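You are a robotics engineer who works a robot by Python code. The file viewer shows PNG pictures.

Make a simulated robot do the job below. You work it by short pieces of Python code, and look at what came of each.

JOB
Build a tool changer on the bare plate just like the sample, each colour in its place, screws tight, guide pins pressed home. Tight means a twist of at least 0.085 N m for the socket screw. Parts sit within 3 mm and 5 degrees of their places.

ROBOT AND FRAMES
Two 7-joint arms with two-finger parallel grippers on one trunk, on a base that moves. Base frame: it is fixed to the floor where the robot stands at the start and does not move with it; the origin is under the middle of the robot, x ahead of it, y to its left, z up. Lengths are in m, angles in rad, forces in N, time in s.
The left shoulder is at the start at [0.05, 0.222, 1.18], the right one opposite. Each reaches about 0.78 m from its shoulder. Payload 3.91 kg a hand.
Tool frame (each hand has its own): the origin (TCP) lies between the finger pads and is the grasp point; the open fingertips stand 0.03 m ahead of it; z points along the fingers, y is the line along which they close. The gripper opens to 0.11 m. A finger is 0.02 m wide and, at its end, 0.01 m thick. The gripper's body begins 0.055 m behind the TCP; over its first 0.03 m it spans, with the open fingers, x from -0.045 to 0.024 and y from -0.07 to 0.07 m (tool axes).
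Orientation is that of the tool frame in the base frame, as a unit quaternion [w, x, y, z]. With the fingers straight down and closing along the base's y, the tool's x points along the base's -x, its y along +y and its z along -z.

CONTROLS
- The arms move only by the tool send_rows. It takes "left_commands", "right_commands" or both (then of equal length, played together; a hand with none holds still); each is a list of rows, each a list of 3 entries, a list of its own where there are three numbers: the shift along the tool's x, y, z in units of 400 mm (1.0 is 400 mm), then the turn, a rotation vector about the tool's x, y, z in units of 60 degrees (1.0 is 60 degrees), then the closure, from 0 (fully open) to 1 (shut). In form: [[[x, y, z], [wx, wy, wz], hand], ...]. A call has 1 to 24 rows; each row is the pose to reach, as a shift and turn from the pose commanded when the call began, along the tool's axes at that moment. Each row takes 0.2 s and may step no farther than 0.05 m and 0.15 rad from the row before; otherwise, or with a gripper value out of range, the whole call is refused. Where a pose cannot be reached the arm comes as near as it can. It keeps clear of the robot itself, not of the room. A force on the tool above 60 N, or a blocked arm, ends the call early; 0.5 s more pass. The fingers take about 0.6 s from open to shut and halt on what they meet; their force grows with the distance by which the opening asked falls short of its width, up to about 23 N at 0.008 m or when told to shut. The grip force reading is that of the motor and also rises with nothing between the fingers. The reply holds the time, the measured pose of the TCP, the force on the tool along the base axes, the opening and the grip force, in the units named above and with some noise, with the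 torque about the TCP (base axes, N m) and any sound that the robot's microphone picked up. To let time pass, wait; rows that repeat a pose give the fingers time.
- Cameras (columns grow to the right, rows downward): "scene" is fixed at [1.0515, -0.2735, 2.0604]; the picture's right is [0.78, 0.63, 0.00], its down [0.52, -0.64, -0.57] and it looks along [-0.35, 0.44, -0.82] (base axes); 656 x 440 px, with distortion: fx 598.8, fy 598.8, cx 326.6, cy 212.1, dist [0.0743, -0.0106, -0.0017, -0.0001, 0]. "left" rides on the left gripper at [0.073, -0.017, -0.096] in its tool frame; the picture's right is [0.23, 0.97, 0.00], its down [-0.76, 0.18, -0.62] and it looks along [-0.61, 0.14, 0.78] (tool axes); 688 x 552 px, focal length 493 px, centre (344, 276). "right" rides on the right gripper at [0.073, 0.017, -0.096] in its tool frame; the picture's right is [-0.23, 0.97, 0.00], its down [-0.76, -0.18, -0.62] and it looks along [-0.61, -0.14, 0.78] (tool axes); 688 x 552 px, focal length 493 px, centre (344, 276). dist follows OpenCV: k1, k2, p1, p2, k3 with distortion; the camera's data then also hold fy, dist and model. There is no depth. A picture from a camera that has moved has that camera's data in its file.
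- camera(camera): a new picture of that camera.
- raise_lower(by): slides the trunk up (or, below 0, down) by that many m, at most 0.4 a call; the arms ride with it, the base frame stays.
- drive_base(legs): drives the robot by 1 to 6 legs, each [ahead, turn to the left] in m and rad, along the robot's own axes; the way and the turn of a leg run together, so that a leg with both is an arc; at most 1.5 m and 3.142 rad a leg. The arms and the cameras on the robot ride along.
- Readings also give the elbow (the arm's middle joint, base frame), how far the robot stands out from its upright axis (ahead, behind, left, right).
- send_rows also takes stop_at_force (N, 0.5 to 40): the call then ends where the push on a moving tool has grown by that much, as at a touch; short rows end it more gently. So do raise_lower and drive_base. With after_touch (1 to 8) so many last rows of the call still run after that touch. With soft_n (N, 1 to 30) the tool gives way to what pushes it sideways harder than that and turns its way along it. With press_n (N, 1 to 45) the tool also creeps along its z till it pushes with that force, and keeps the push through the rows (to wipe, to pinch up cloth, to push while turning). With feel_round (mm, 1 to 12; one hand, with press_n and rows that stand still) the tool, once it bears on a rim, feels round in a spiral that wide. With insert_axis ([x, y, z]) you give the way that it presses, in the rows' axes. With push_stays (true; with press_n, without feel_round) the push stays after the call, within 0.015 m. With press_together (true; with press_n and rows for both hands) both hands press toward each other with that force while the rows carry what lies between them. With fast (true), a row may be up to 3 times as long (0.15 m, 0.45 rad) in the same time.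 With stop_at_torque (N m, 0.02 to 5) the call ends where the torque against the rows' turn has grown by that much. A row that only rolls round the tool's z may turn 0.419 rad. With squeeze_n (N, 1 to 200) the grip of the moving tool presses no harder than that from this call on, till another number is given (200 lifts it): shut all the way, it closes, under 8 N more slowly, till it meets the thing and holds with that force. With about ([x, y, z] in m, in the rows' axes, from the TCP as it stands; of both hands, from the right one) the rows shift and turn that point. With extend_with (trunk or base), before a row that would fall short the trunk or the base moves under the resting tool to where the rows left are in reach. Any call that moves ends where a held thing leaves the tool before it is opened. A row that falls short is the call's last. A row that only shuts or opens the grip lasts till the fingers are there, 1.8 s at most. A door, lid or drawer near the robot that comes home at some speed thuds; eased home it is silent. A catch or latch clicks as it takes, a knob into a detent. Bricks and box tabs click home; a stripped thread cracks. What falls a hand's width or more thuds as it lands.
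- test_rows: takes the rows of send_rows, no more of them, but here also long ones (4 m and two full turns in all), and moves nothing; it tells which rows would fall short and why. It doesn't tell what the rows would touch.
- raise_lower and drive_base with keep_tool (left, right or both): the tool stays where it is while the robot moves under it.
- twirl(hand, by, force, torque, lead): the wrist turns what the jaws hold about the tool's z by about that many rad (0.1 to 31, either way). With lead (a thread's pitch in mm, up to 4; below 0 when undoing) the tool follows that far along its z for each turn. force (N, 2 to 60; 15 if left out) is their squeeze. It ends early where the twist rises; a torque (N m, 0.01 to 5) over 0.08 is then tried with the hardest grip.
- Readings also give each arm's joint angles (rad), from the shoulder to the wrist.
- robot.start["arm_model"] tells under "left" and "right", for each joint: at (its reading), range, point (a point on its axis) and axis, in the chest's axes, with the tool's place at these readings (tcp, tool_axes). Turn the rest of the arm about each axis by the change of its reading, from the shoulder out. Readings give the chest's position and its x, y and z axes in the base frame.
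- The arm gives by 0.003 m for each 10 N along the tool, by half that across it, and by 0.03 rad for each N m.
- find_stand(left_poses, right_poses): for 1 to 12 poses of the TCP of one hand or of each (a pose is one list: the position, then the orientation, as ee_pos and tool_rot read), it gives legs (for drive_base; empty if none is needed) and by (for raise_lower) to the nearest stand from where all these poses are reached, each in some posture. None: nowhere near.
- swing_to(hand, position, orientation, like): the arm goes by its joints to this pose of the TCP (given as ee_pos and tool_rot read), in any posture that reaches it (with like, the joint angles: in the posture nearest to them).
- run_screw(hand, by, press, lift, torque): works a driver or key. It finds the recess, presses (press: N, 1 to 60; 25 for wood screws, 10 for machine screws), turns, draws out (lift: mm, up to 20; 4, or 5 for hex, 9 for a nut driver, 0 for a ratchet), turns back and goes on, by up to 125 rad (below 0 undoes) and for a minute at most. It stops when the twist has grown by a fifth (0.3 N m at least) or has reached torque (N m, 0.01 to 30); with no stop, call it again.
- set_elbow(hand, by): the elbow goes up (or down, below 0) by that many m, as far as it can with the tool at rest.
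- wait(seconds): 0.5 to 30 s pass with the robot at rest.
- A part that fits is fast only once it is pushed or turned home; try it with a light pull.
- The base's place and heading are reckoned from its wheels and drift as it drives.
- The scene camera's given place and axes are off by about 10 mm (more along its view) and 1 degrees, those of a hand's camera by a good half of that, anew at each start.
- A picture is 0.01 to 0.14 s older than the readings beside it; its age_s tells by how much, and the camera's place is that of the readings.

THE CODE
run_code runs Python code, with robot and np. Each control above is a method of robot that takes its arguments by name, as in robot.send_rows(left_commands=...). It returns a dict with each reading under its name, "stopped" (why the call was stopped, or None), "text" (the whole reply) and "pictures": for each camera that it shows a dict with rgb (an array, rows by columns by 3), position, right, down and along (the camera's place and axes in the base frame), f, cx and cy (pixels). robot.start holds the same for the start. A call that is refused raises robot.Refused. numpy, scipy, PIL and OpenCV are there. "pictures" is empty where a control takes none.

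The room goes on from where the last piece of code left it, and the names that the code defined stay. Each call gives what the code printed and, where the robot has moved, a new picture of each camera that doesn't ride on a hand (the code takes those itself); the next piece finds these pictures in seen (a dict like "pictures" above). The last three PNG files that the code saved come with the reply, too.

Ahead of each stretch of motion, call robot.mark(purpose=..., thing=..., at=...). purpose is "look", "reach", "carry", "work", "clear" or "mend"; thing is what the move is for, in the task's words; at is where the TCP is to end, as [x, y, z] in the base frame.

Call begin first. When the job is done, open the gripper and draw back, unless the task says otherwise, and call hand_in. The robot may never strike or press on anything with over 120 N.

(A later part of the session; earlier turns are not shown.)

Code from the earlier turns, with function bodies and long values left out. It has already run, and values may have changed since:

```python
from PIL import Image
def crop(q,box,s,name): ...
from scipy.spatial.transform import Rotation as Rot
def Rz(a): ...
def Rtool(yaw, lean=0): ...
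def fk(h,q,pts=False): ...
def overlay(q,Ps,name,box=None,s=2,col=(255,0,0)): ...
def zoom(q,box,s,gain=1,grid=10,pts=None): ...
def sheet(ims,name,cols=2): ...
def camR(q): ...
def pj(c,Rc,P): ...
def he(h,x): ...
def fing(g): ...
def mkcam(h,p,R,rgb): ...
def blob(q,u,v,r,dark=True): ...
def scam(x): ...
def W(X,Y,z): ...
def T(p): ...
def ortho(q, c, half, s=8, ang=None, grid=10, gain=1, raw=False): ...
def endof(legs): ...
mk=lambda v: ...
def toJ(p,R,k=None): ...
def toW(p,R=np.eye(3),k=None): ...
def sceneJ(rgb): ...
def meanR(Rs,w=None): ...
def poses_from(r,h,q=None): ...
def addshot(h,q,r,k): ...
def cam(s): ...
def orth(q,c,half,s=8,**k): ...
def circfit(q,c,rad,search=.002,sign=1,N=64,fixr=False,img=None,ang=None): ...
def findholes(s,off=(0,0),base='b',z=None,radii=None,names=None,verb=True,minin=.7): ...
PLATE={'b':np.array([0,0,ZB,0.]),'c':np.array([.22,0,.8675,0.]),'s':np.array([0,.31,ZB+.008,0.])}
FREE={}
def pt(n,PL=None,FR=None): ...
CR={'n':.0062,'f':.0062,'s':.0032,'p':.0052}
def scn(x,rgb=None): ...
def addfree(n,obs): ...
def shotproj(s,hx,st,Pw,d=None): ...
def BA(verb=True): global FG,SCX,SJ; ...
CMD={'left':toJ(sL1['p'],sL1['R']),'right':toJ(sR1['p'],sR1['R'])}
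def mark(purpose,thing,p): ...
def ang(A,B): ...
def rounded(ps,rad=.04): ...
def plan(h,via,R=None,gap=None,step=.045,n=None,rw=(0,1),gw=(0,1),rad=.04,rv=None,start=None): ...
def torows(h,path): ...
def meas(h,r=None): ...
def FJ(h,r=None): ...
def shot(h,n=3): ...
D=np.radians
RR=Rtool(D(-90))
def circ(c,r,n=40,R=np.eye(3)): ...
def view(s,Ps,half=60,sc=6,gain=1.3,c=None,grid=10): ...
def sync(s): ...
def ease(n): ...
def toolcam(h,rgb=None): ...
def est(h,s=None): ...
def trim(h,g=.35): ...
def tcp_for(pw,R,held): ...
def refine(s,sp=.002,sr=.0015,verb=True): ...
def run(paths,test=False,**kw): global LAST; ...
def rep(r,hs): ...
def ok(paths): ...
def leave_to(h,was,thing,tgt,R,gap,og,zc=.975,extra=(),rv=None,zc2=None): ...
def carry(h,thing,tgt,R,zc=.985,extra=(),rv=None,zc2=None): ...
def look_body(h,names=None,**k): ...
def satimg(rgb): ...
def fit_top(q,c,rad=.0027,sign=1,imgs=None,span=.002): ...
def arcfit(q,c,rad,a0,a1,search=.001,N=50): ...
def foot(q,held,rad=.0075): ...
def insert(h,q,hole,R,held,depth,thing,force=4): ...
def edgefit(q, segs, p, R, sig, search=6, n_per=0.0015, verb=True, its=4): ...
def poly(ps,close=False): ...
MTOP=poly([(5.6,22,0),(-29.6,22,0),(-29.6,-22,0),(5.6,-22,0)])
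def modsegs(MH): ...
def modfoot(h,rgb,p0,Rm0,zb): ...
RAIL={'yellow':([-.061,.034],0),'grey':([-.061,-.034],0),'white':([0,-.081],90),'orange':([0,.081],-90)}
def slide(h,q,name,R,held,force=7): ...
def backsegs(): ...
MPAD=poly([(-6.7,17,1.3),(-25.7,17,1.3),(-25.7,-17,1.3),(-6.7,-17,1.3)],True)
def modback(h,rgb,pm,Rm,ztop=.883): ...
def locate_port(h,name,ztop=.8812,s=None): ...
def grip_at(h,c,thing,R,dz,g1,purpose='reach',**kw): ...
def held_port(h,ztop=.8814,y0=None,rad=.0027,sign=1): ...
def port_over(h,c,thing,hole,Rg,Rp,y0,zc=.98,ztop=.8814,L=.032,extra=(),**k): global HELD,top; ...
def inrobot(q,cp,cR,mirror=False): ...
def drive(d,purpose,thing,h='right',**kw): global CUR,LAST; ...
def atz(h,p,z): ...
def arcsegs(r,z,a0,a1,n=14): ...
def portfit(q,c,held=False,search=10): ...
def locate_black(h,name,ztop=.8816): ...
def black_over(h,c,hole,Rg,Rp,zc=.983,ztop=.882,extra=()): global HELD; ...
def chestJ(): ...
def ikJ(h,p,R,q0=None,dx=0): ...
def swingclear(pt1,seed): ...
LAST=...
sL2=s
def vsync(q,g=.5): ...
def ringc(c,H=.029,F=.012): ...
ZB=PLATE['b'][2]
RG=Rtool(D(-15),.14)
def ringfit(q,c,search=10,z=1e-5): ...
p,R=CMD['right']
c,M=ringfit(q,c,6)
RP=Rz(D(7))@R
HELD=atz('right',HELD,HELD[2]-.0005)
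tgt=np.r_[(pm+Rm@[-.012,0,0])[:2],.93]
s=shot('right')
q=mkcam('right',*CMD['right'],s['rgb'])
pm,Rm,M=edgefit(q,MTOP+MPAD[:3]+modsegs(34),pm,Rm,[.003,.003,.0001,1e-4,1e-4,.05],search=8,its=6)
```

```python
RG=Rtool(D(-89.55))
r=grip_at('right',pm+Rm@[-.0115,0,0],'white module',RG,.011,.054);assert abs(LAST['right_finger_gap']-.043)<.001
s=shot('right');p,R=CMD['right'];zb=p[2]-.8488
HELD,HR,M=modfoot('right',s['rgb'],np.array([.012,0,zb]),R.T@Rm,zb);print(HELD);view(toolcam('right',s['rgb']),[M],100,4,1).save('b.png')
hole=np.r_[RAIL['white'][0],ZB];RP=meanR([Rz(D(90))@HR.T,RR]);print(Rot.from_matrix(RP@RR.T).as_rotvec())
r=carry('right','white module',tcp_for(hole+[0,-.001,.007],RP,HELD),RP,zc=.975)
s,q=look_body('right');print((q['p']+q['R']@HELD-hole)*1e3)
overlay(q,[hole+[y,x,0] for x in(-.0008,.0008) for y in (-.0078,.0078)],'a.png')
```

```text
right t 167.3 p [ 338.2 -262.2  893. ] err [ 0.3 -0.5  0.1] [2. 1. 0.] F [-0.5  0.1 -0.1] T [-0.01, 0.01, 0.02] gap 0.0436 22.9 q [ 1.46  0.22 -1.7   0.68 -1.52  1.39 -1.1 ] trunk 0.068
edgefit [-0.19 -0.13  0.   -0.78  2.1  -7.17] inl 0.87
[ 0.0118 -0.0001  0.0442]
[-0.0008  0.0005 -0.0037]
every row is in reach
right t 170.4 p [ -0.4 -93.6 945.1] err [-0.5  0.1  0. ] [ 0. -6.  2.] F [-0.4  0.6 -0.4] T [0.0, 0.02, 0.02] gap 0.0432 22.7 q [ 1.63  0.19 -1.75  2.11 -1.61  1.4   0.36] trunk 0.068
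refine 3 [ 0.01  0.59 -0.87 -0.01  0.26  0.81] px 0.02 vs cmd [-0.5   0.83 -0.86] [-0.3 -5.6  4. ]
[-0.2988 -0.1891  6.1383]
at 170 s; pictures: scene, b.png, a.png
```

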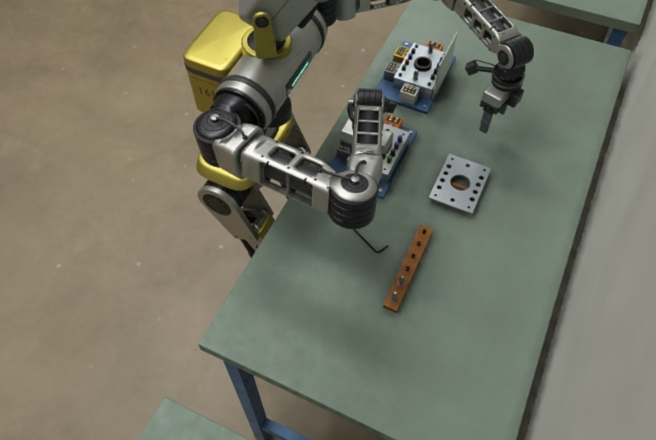

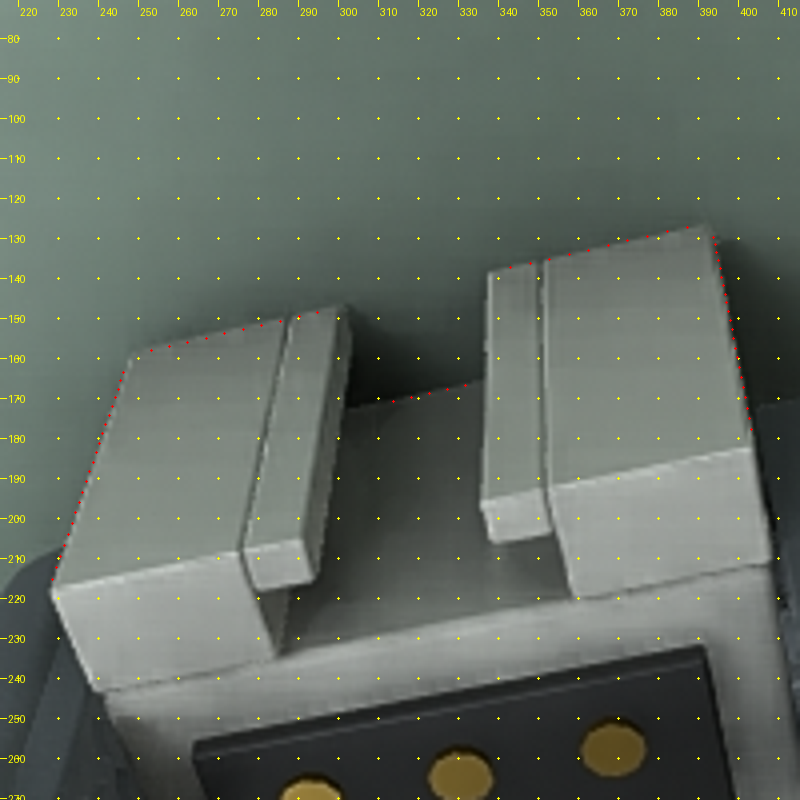

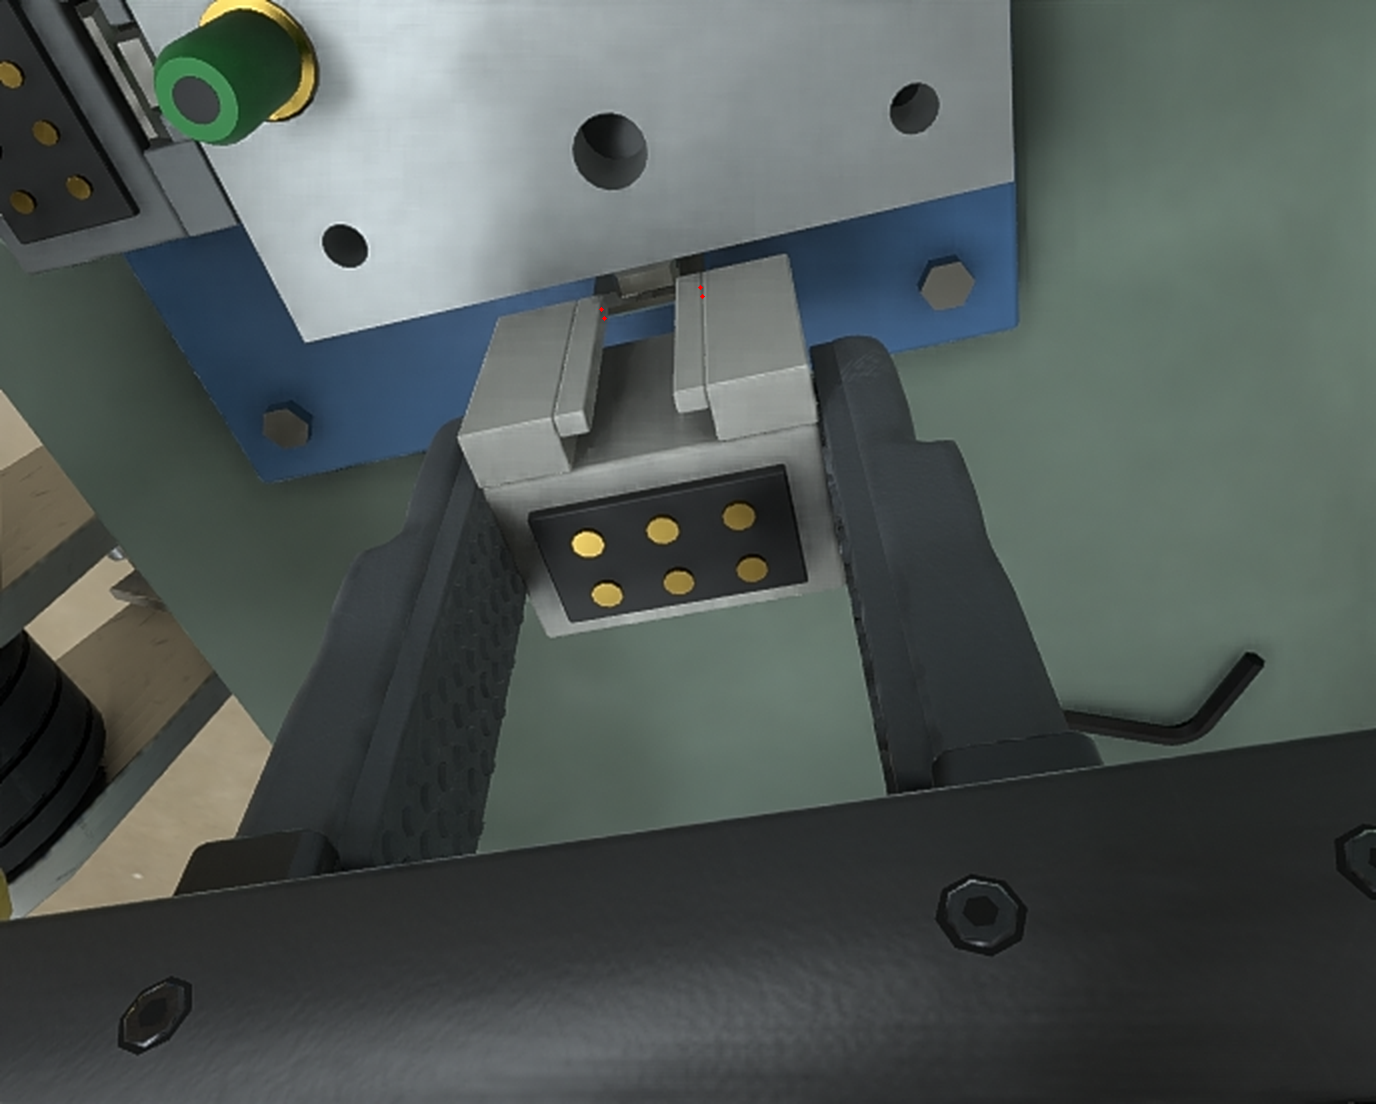

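```python
s,q,d=slide('right',q,'white',RP,HELD)
BA();ZB=PLATE['b'][2];vsync(refine(s))
LEAN=.17;RC={'left':Rtool(D(-90),LEAN),'right':Rtool(D(-90),-LEAN)};EDGE={'left':np.array([-.01,0,.03]),'right':np.array([.01,0,.03])};SG={'left':1,'right':-1}
def cov_tcp(h,ctop,out=0,up=0): return np.array(ctop[:3])+[0,SG[h]*(.075+out),-.005+up]-RC[h]@EDGE[h]
for dx in (0,-.045,-.065):
    for h in RC:
        for c in (PLATE['c'][:3],[0,0,ZB+.008]):
            print(dx,h,cov_tcp(h,c),ikJ(h,cov_tcp(h,c),RC[h],dx=dx)[:2])
qq=refine(sL2,verb=False);orth(qq,PLATE['c'][:3],(65,85),6,grid=5).save('b.png')
```

```text
right t 173.5 p [ -0.6 -92.4 905.8] err [-0.7  0.4  5.7] [ 5. -2.  2.] F [-1.6  3.4  1. ] T [-0.03, 0.04, 0.08] gap 0.0432 23.3 q [ 1.56  0.18 -1.83  2.08 -1.72  1.35  0.36] trunk 0.069
  stopped: stopped in row 12 (right hand): the force on the tool changed by as much as was asked; the commanded pose now lies on the row's line, as far along as the tool got []
refine 3 [ 1.23 -0.06 -0.29 -0.01  0.69  0.51] px 0.03 vs cmd [ 0.98  0.41 -0.5 ] [ 5.  -0.6  2.2]
foot at [  0.57  -0.2  -32.88]
rms 0.5 max 2.5
L [ 0.48  4.41  2.58 -6.   -1.98 -4.62] [0.15 0.12 0.53 0.77 0.87 0.95]
R [ 1.38  3.73  3.46  2.01 -2.83  0.45] [0.13 0.15 0.52 0.66 0.54 0.92]
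FG [ 0.0097  0.0298  0.0231  0.025  -0.0631] zb 0.8942 0.0005 {0: array([0.5435, 0.5645, 0.2319]), 1: array([0.5491, 0.5586, 0.2224]), 2: array([0.549 , 0.5582, 0.2237]), 3: array([0.5493, 0.5584, 0.2231])} {'c': array([ 0.2199, -0.    ,  0.8662, -0.0003])}
refine 3 [ 1.18  0.14 -0.23 -0.01  0.41 -0.19] px 0.03 vs cmd [-0.24  0.41  0.06] [ 2.5 -0.6  1.5]
0 left [0.2199 0.0899 0.889 ] (array([ 1.3854,  0.7549, -1.6111,  1.5188,  1.5704, -1.2813, -0.8351]), np.float64(1.7971954543260496e-05))
0 left [-0.      0.0899  0.925 ] (array([ 1.449 ,  1.2262, -1.7211,  2.4728,  1.3911, -1.2793, -0.3301]), np.float64(2.3265948689336373e-05))
0 right [ 0.2199 -0.0899  0.889 ] (array([ 1.4417,  0.194 , -1.703 ,  1.279 , -1.5694,  1.2328, -0.4779]), np.float64(3.328700405670658e-05))
0 right [ 0.     -0.0899  0.925 ] (array([ 1.55  ,  0.294 , -1.777 ,  2.1743, -1.7677,  1.2478,  0.3497]), np.float64(2.8304566360202493e-06))
-0.045 left [0.2199 0.0899 0.889 ] (array([ 1.3811,  0.6284, -1.5776,  1.2628,  1.6009, -1.3134, -0.9691]), np.float64(2.842597027710708e-05))
-0.045 left [-0.      0.0899  0.925 ] (array([ 1.4568,  1.1448, -1.6876,  2.3078,  1.456 , -1.2845, -0.4201]), np.float64(1.8921968259840647e-05))
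-0.045 right [ 0.2199 -0.0899  0.889 ] (array([ 1.4213,  0.093 , -1.6602,  0.9935, -1.5338,  1.2687, -0.6699]), np.float64(5.6766023528560487e-05))
-0.045 right [ 0.     -0.0899  0.925 ] (array([ 1.5538,  0.323 , -1.7644,  2.0387, -1.706 ,  1.2334,  0.1757]), np.float64(4.383796916956577e-06))
-0.065 left [0.2199 0.0899 0.889 ] (array([ 1.3808,  0.5629, -1.5635,  1.1305,  1.6124, -1.3286, -1.0375]), np.float64(3.663568023948837e-05))
-0.065 left [-0.      0.0899  0.925 ] (array([ 1.4575,  1.1073, -1.6737,  2.2317,  1.4802, -1.2887, -0.4613]), np.float64(1.7281026126536562e-05))
-0.065 right [ 0.2199 -0.0899  0.889 ] (array([ 1.4129,  0.0282, -1.6397,  0.8307, -1.5194,  1.2868, -0.771 ]), np.float64(7.878966606979615e-05))
-0.065 right [ 0.     -0.0899  0.925 ] (array([ 1.5517,  0.3277, -1.7565,  1.9727, -1.6808,  1.2325,  0.1008]), np.float64(5.997772234783319e-06))
at 173 s; pictures: scene, a.png, b.png
```

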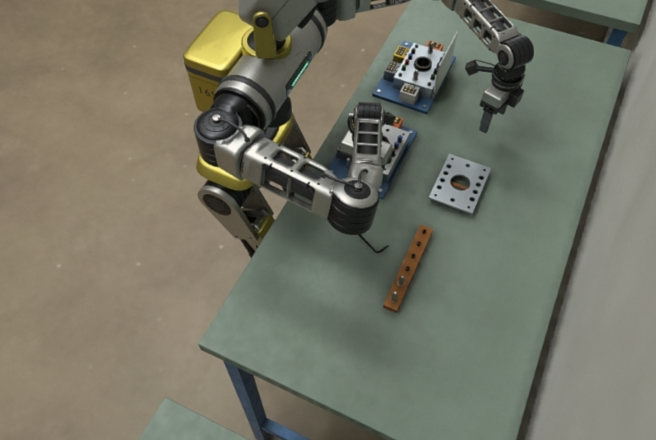

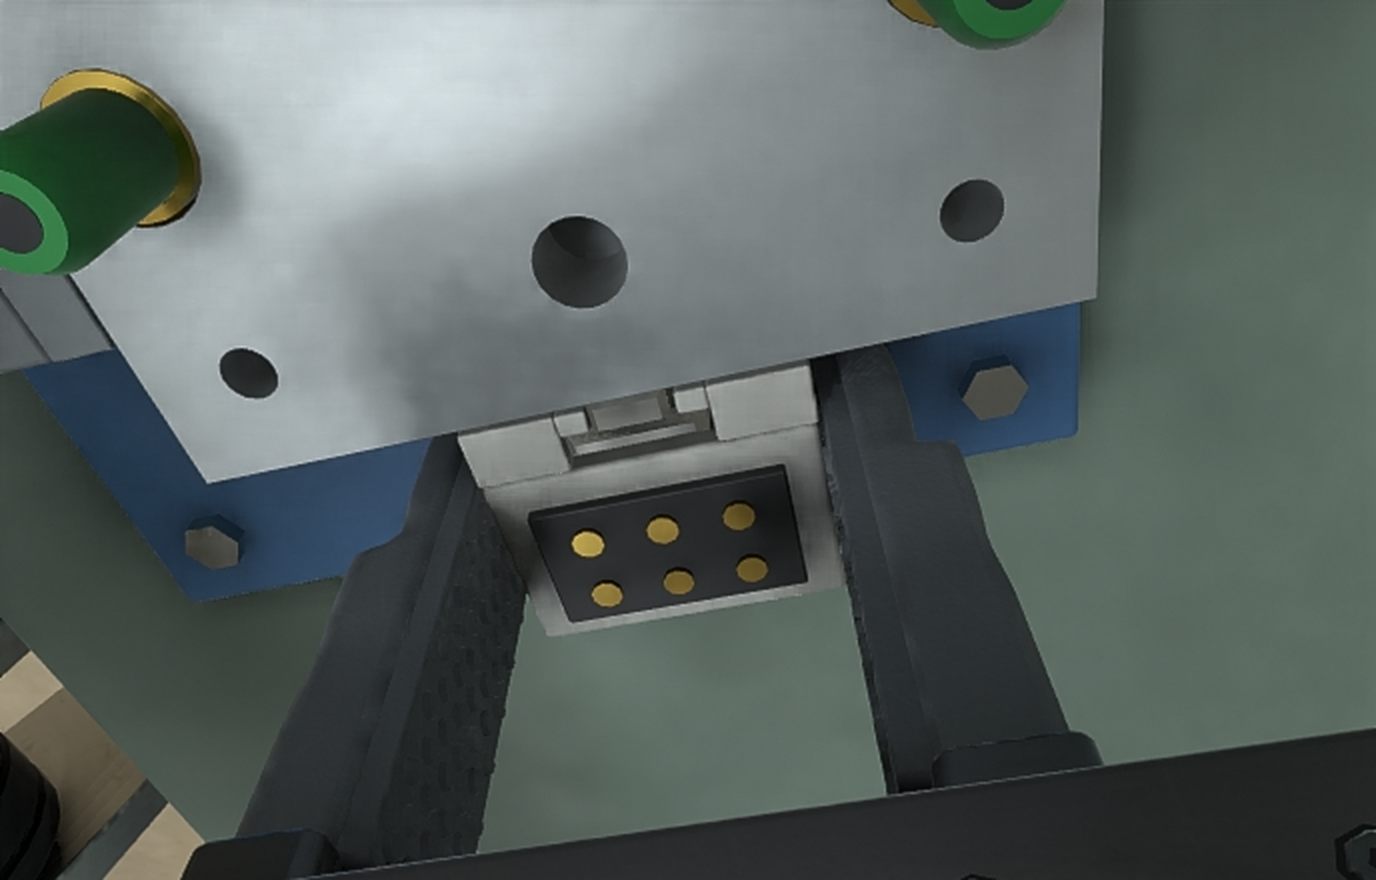

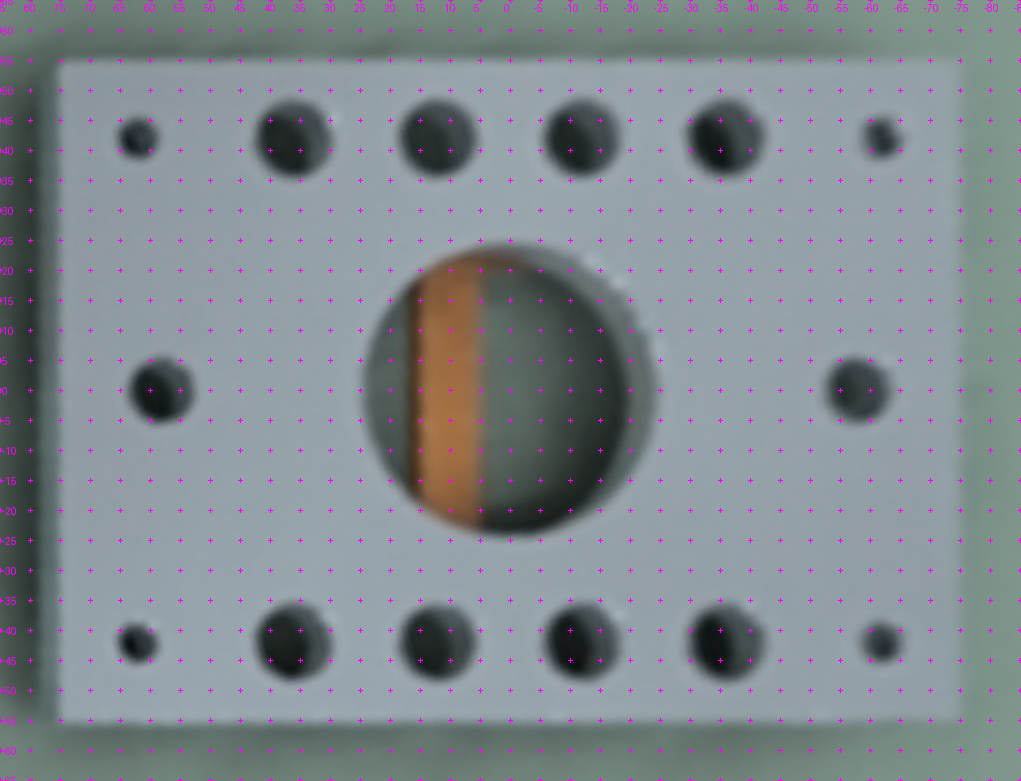

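```python
trim('left');C0=PLATE['c'][:3].copy()
tr=cov_tcp('right',C0,.007,.02);tl=cov_tcp('left',C0,.007,.02);p0,Rn=CMD['right']
pr=plan('right',[np.r_[p0[:2],.955],np.r_[tr[:2],.95],tr],RC['right'],.07,n=16,rw=(.2,.85),gw=(.3,.7),start=(p0,Rn,.056),rad=.03)
pl=plan('left',[np.r_[tl[:2]+[0,.01],.95],tl],RC['left'],.07,n=16,rw=(0,.8))
ok({'right':[(p0,Rn,.056)]+pr,'left':[pl[0]]+pl})
mark('clear','white module',pr[2][0]);run({'right':[(p0,Rn,.056)]})
mark('reach','cover plate',tr);r=run({'right':pr,'left':pl})
def look_cover(h,base='c'):
    s=shot(h);d=findholes(s,base=base,radii=CR,verb=False,minin=.6)
    if len(d): s['obs']={};findholes(s,np.median(d,0)*1e-3,base=base,radii=CR,verb=False,minin=.7)
    return s,refine(s)
sr,qr=look_cover('right');sl,ql=look_cover('left')
def box(c,t=.006): return np.array([np.array(c[:3])+[x,y,z] for x in (-.055,.055) for y in (-.075,.075) for z in (0,-t)])
overlay(qr,box(C0),'a.png',(0,0,688,440));overlay(ql,box(C0),'b.png',(0,0,688,440))
```

```text
every row is in reach
right t 174.1 p [  0.5 -95.3 905.4] err [-0.4 -1.5  0.2] [ 1. -2.  1.] F [-0.6  0.1  0.7] T [0.02, -0.03, -0.01] gap 0.0554 0.0 q [ 1.56  0.18 -1.83  2.08 -1.72  1.35  0.36] trunk 0.069
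right t 177.7 p [219.7 -97.8 909.1] err [-0.2 -0.9  0.1] [-5. -1. -8.] F [ 0.1 -0.5  0.4] T [0.02, -0.02, 0.02] gap 0.0695 0.0 q [ 1.47  0.22 -1.68  1.32 -1.56  1.27 -0.46] trunk 0.069
left t 177.7 p [219.7  97.1 908.5] err [-0.1  0.2 -0.5] [-1.  2. -1.] F [-0.1  0.2 -0.9] T [0.01, 0.02, 0.0] gap 0.0694 0.0 q [ 1.4   0.78 -1.57  1.54  1.58 -1.33 -0.84] trunk 0.069
refine 4 [ 0.6  -0.16 -0.44 -0.06  0.29  0.02] px 0.03 vs cmd [ 0.66 -1.04 -1.34] [-4.8 -0.  -6.7]
refine 9 [ 0.29  0.62 -0.19 -0.88 -0.28 -0.16] px 0.07 vs cmd [0.67 0.05 0.36] [-0.7  1.5 -0.9]
at 178 s; pictures: scene, a.png, b.png
```

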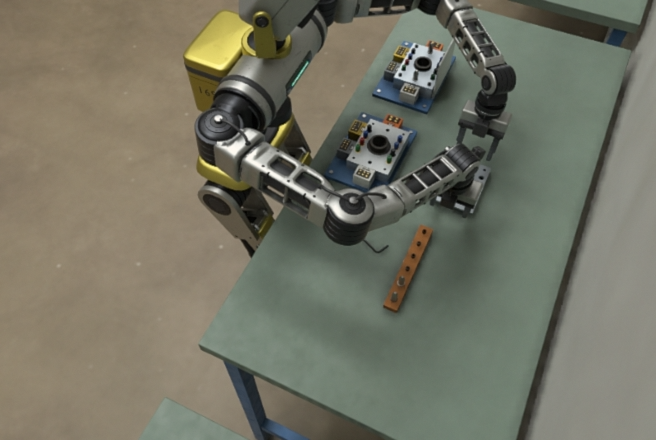

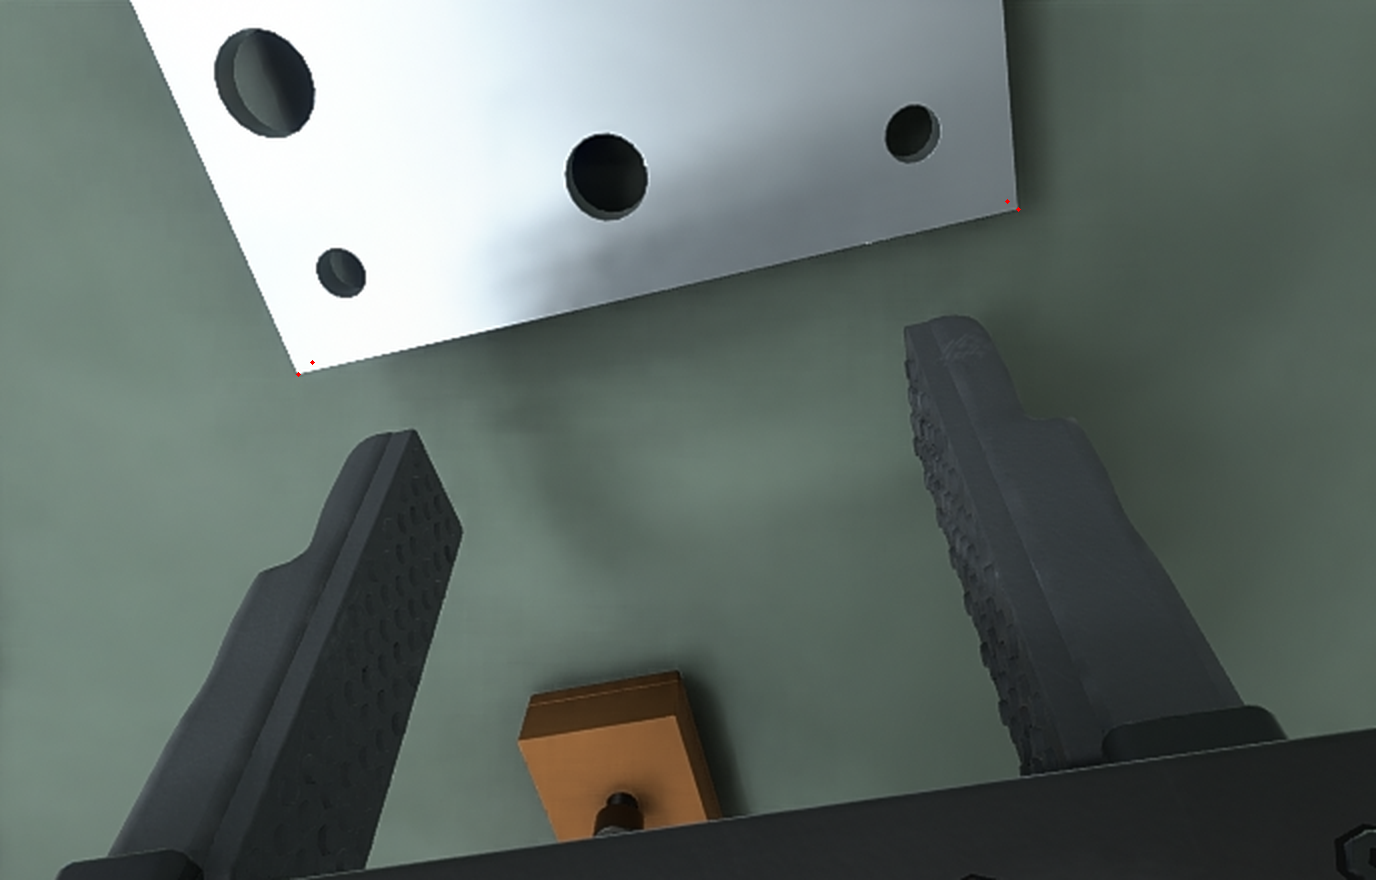

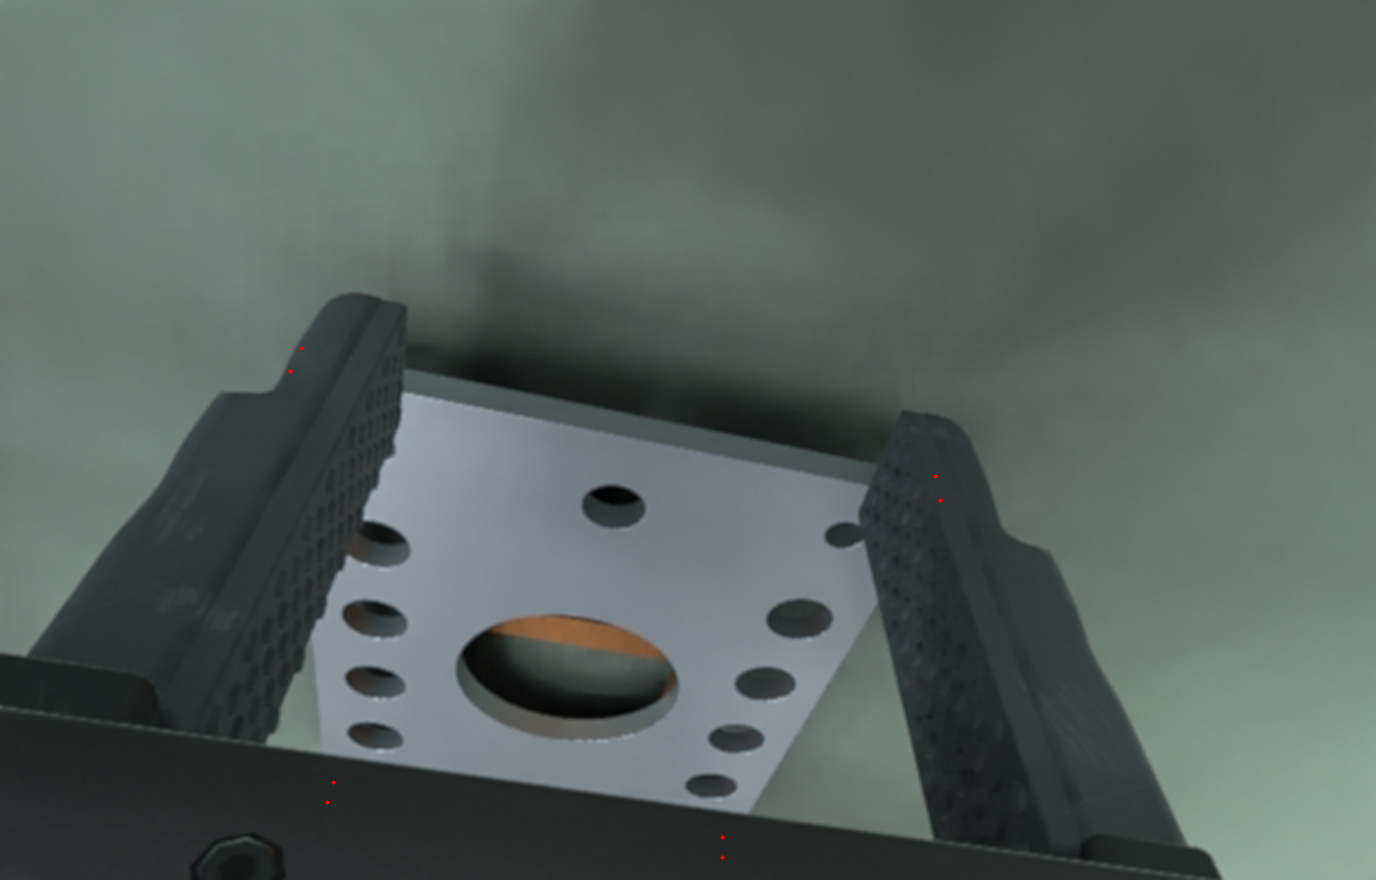

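```python
vsync(qr,.6);vsync(ql,.6)
SQ=-.0035
pa={h:[(cov_tcp(h,C0,o,u),RC[h],.07) for o,u in [(.006,.012),(.004,.003),(.002,0),(0,0),(-.002,0),(SQ,0)]] for h in RC}
ok(pa);mark('reach','cover plate',pa['right'][-1][0]);r=run(pa)
sr,qr=look_cover('right');sl,ql=look_cover('left')
overlay(qr,box(C0),'a.png',(0,0,688,440));overlay(ql,box(C0),'b.png',(0,0,688,440))
for q in (qr,ql): print((q['p']+q['R']@EDGE[q['hand']]-C0)*1e3)
```

```text
every row is in reach
left t 179.1 p [219.   89.2 888.1] err [-0.9  2.7 -0.9] [8. 1. 3.] F [ 0.8  5.5 -0.9] T [0.14, 0.02, -0.04] gap 0.0694 0.0 q [ 1.37  0.75 -1.59  1.52  1.55 -1.3  -0.82] trunk 0.069
right t 179.1 p [219.4 -90.6 890.1] err [-0.5 -4.2  1.1] [-13.  -0.  -3.] F [ 0.6 -5.  -1.1] T [-0.19, -0.02, 0.1] gap 0.0695 0.1 q [ 1.44  0.18 -1.7   1.27 -1.58  1.25 -0.48] trunk 0.069
refine 4 [ 0.77  0.44 -0.73  0.15  0.42  0.32] px 0.04 vs cmd [ 0.25 -2.6  -0.52] [-13.3   0.7  -0.6]
refine 4 [ 0.19  1.2  -0.22 -1.27 -0.81 -2.58] px 0.08 vs cmd [-0.12  3.84 -1.1 ] [ 7.1  0.5 -0.6]
[  0.2416 -74.4723  -5.72  ]
[-0.1476 75.5348 -6.2049]
at 179 s; pictures: scene, a.png, b.png
```

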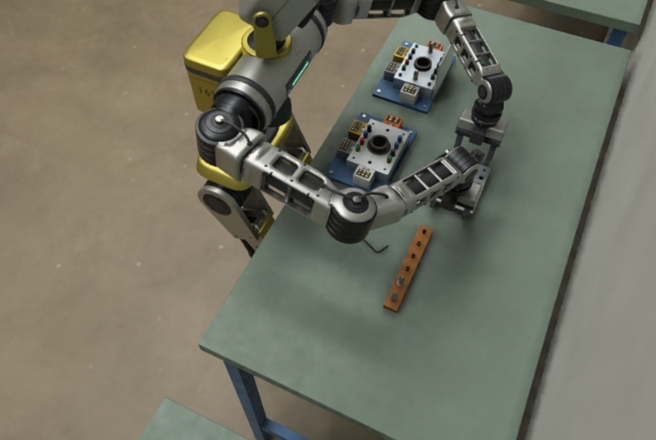

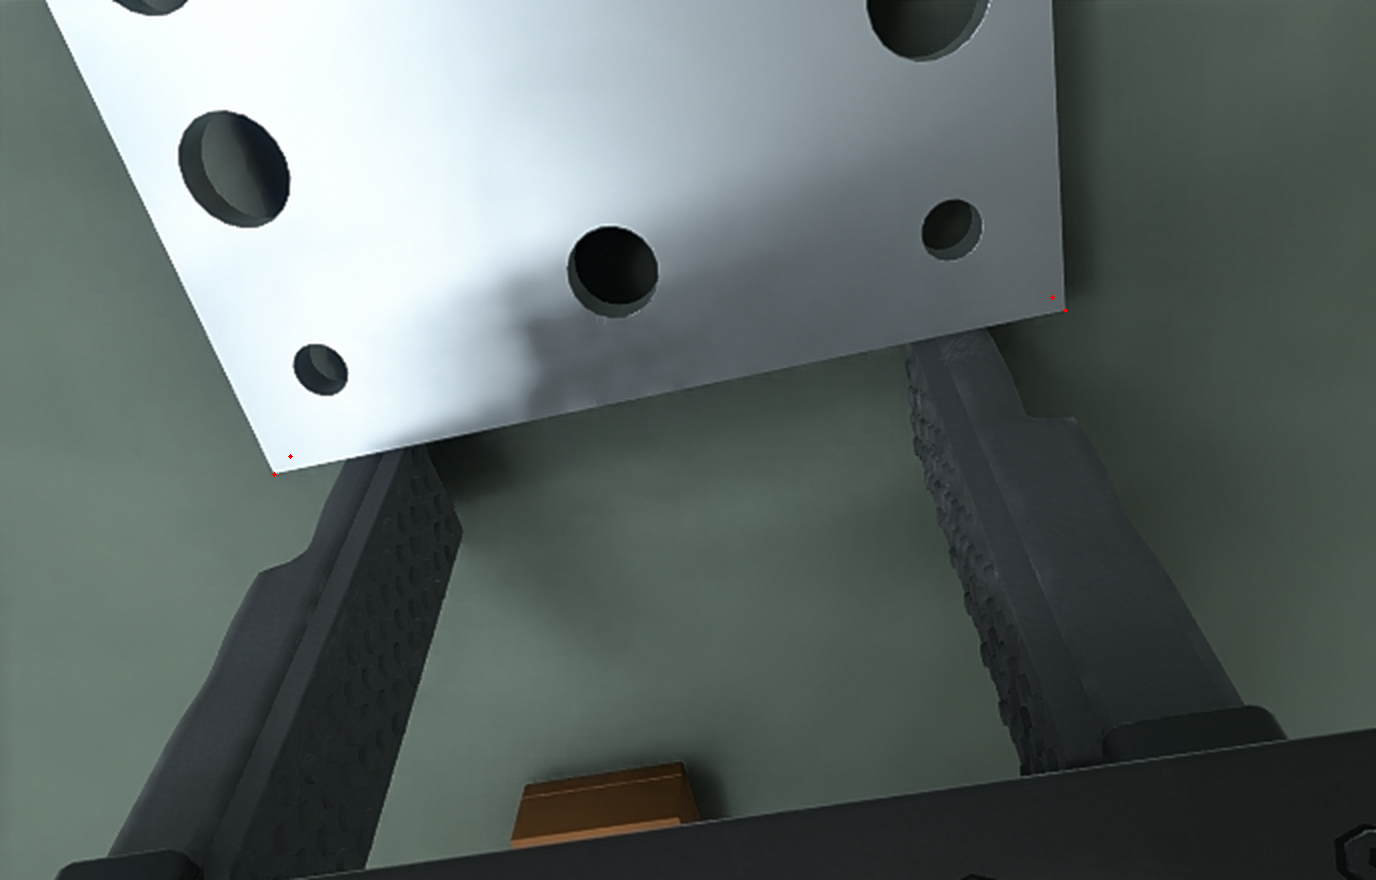

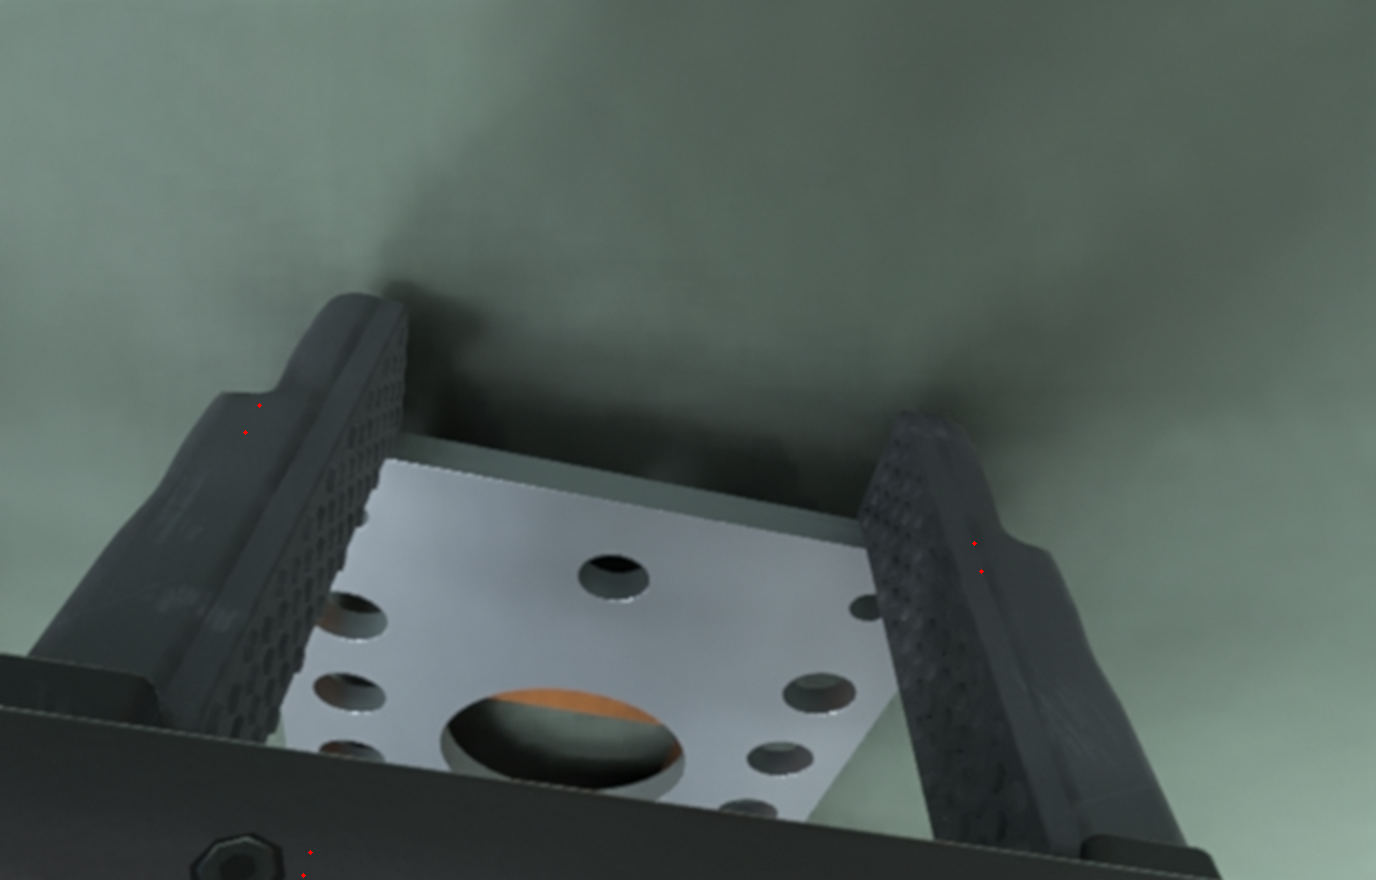

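```python
uv0={'right':dict(sr['obs']),'left':dict(sl['obs'])};sr['obs']={};sl['obs']={}
SQ=-.0085
pa={h:[(cov_tcp(h,C0,o,u),RC[h],.07) for o,u in [(-.006,0),(SQ,0),(SQ,.002),(SQ,.007),(SQ,.010)]] for h in RC}
mark('carry','cover plate',cov_tcp('right',[0,0,ZB+.006]));r=run(pa)
def coverpose(shots,c0,verb=True):
    # pose of the cover from both hands' pictures, taking the hands' read poses
    PLATE['t']=np.r_[c0,0.];out={}
    for s in shots:
        d=findholes(s,base='t',radii=CR,verb=False,minin=.6)
        s['obs']={};findholes(s,np.median(d,0)*1e-3,base='t',radii=CR,verb=False,minin=.7)
        q=refine(s,sr=.01,verb=False);out[s['h']]=(q['p']-c0,q['R']);n=len(s['obs']);s['obs']={}
        if verb: print(s['h'],n,'edge in cover frame',((q['p']+q['R']@EDGE[s['h']]-c0)*1e3).round(2),(Rot.from_matrix(q['R']@RC[s['h']].T).as_rotvec()*1e3).round(1))
    PLATE.pop('t');return out
sr,sl=shot('right'),shot('left');coverpose([sr,sl],C0+[0,0,.01])
sheet([Image.fromarray(sr['rgb']),Image.fromarray(sl['rgb'])],'a.png')
```

```text
left t 180.4 p [219.9  87.6 895.9] err [-0.   6.2 -3.1] [25. -0.  6.] F [ 0.3 13.8 -1.4] T [0.42, 0.03, -0.12] gap 0.0694 0.1 q [ 1.4   0.75 -1.61  1.54  1.56 -1.31 -0.8 ] trunk 0.069
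right t 180.4 p [220.8 -88.7 896.2] err [ 0.9 -7.3 -2.8] [-32.   3.   2.] F [ -0.2 -15.9  -1.3] T [-0.38, -0.08, 0.18] gap 0.0696 0.2 q [ 1.46  0.17 -1.7   1.26 -1.57  1.28 -0.47] trunk 0.069
right 4 edge in cover frame [  0.7  -74.19  -6.42] [-25.7   3.5  -1.2]
left 5 edge in cover frame [-0.25 75.22 -6.51] [27.6 -0.9  0.2]
at 180 s; pictures: scene, a.png
```

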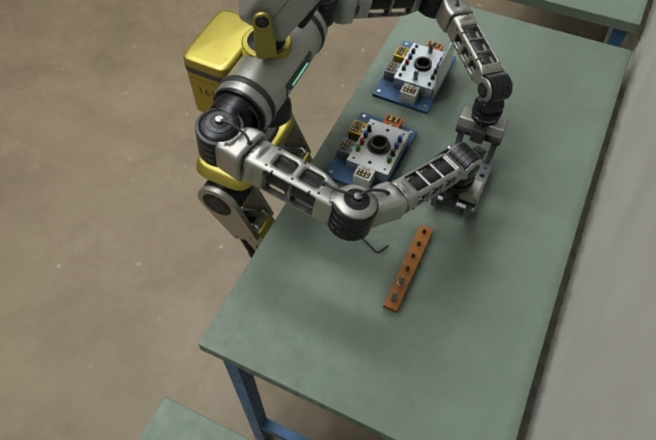

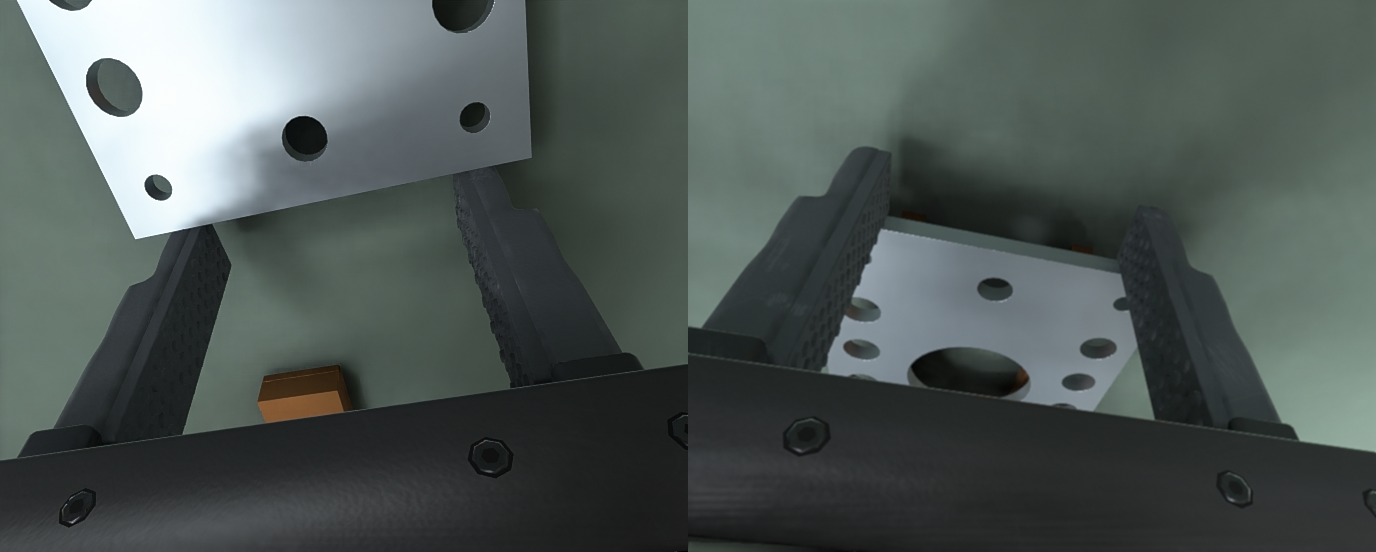

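```python
ZC=.942
pa={h:plan(h,[cov_tcp(h,[.205,0,ZC],SQ),cov_tcp(h,[.055,0.0006,ZC],SQ)],n=12,rad=.03) for h in RC}
ok(pa);r=run(pa);assert not r['stopped'] and FJ('left')[1]>9
sr,sl=shot('right'),shot('left');coverpose([sr,sl],np.array([.055,0,ZC-.002]))
old=dict(CMD);e0={h:est(h)[0] for h in RC}
r=drive(-.055,'carry','cover plate')
dm=np.mean([est(h)[0]-e0[h] for h in RC],0);dm[2]=0;print(dm)
for h in RC: CMD[h]=(old[h][0]+dm,old[h][1])
sr,sl=shot('right'),shot('left');REL=coverpose([sr,sl],np.array([0,0,ZC-.002]))
overlay(cam(sr),box([0,0,ZB],.034),'a.png',(0,0,688,440));overlay(cam(sl),box([0,0,ZB],.034),'b.png',(0,0,688,440))
```

```text
every row is in reach
left t 183.3 p [ 54.7  88.5 964.5] err [-0.3  6.5 -0.4] [32. -0.  1.] F [-1.3 22.1 -1.9] T [0.57, 0.12, -0.27] gap 0.0694 0.1 q [ 1.48  1.12 -1.55  2.3   1.55 -1.42 -0.41] trunk 0.069
right t 183.3 p [ 55.7 -88.9 964.8] err [ 0.7 -8.1 -0.1] [-39.  -0.  -0.] F [  0.5 -22.5  -0.8] T [-0.56, -0.16, 0.06] gap 0.0696 0.4 q [ 1.61  0.3  -1.68  2.   -1.59  1.34  0.14] trunk 0.069
right 4 edge in cover frame [  0.74 -74.07  -6.28] [-39.6   1.5   1.1]
numpy/_core/fromnumeric.py:3860: RuntimeWarning: Mean of empty slice.
  return _methods._mean(a, axis=axis, dtype=dtype,
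numpy/_core/_methods.py:144: RuntimeWarning: invalid value encountered in scalar divide
  ret = ret.dtype.type(ret / rcount)
Traceback (most recent call last):
  File "code75", line 5, in <module>
    sr,sl=shot('right'),shot('left');coverpose([sr,sl],np.array([.055,0,ZC-.002]))
                                     ~~~~~~~~~^^^^^^^^^^^^^^^^^^^^^^^^^^^^^^^^^^^^
  File "code74", line 11, in coverpose
    s['obs']={};findholes(s,np.median(d,0)*1e-3,base='t',radii=CR,verb=False,minin=.7)
                ~~~~~~~~~^^^^^^^^^^^^^^^^^^^^^^^^^^^^^^^^^^^^^^^^^^^^^^^^^^^^^^^^^^^^^
  File "code15", line 29, in findholes
    c=pt(base+':'+n)+[off[0],off[1],0]
                      ~~~^^^
IndexError: invalid index to scalar variable.
at 183 s; pictures: scene
```

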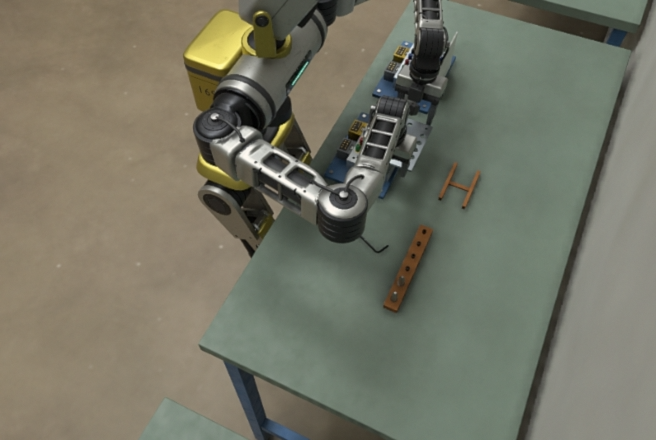

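```python
sl['obs']={};coverpose([sr,sl],np.array([.055,0,ZC+.001]))
sheet([Image.fromarray(sr['rgb']),Image.fromarray(sl['rgb'])],'a.png')
```

```text
right 4 edge in cover frame [  0.74 -74.07  -6.31] [-38.9   1.8   1.1]
left 5 edge in cover frame [-0.24 75.36 -6.41] [32.4 -0.  -0. ]
at 183 s; pictures: a.png
```

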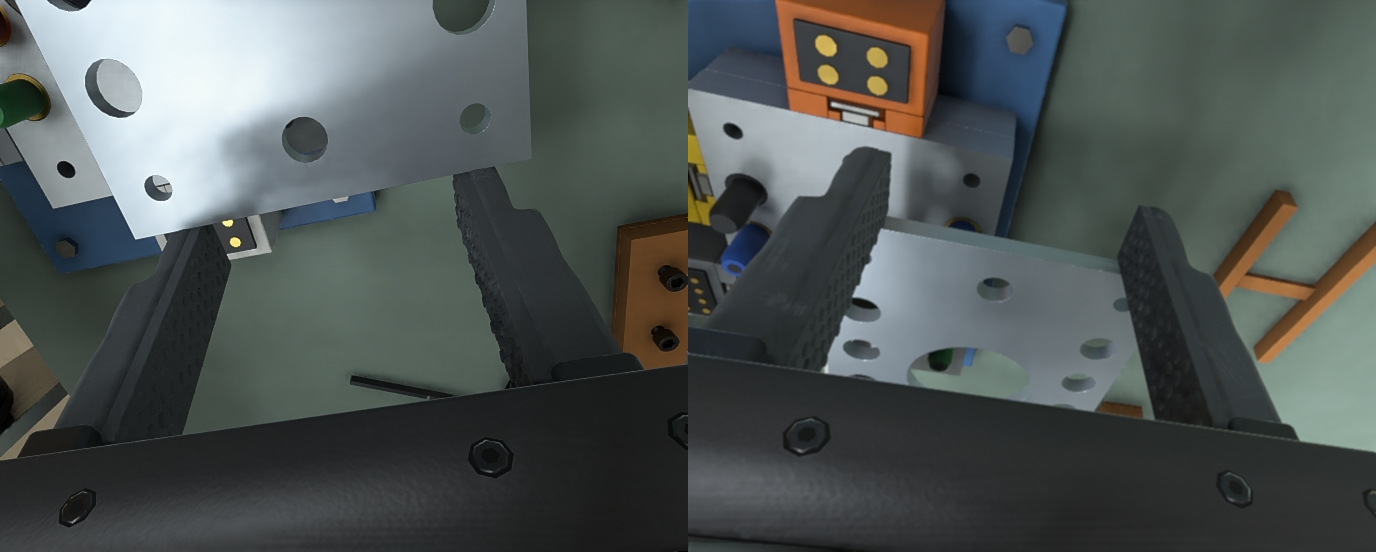

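```python
old=dict(CMD);e0={h:est(h)[0] for h in RC};sr_a,sl_a=sr,sl
r=drive(-.055,'carry','cover plate')
dm=np.mean([est(h)[0]-e0[h] for h in RC],0);dm[2]=0;print(dm)
for h in RC: CMD[h]=(old[h][0]+dm,old[h][1])
sr,sl=shot('right'),shot('left')
overlay(cam(sr),box([0,0,ZB],.034),'a.png',(0,0,688,440));overlay(cam(sl),box([0,0,ZB],.034),'b.png',(0,0,688,440))
REL=coverpose([sr,sl],np.array([0,0,ZC+.001]))
```

```text
left t 184.5 p [ -2.3  88.5 963.3] err [-2.3  7.2 -1.6] [29.  0.  1.] F [-1.  21.7 -1.8] T [0.54, 0.12, -0.23] gap 0.0694 0.1 q [ 1.48  1.12 -1.55  2.3   1.55 -1.42 -0.41] trunk 0.067
right t 184.5 p [ -1.2 -88.4 964.7] err [-1.2 -6.9 -0.2] [-40.   1.  -0.] F [  1.  -22.5  -1.5] T [-0.56, -0.15, 0.05] gap 0.0696 0.1 q [ 1.61  0.3  -1.68  2.   -1.59  1.34  0.14] trunk 0.067
chest [-0.3253 -0.1106  1.173 ]
[-0.057  -0.0002  0.    ]
right 4 edge in cover frame [  0.73 -74.08  -6.35] [-38.4   1.4   0.8]
left 5 edge in cover frame [-0.14 75.3  -6.49] [31.5  2.3 -1.6]
at 185 s; pictures: scene, a.png, b.png
```

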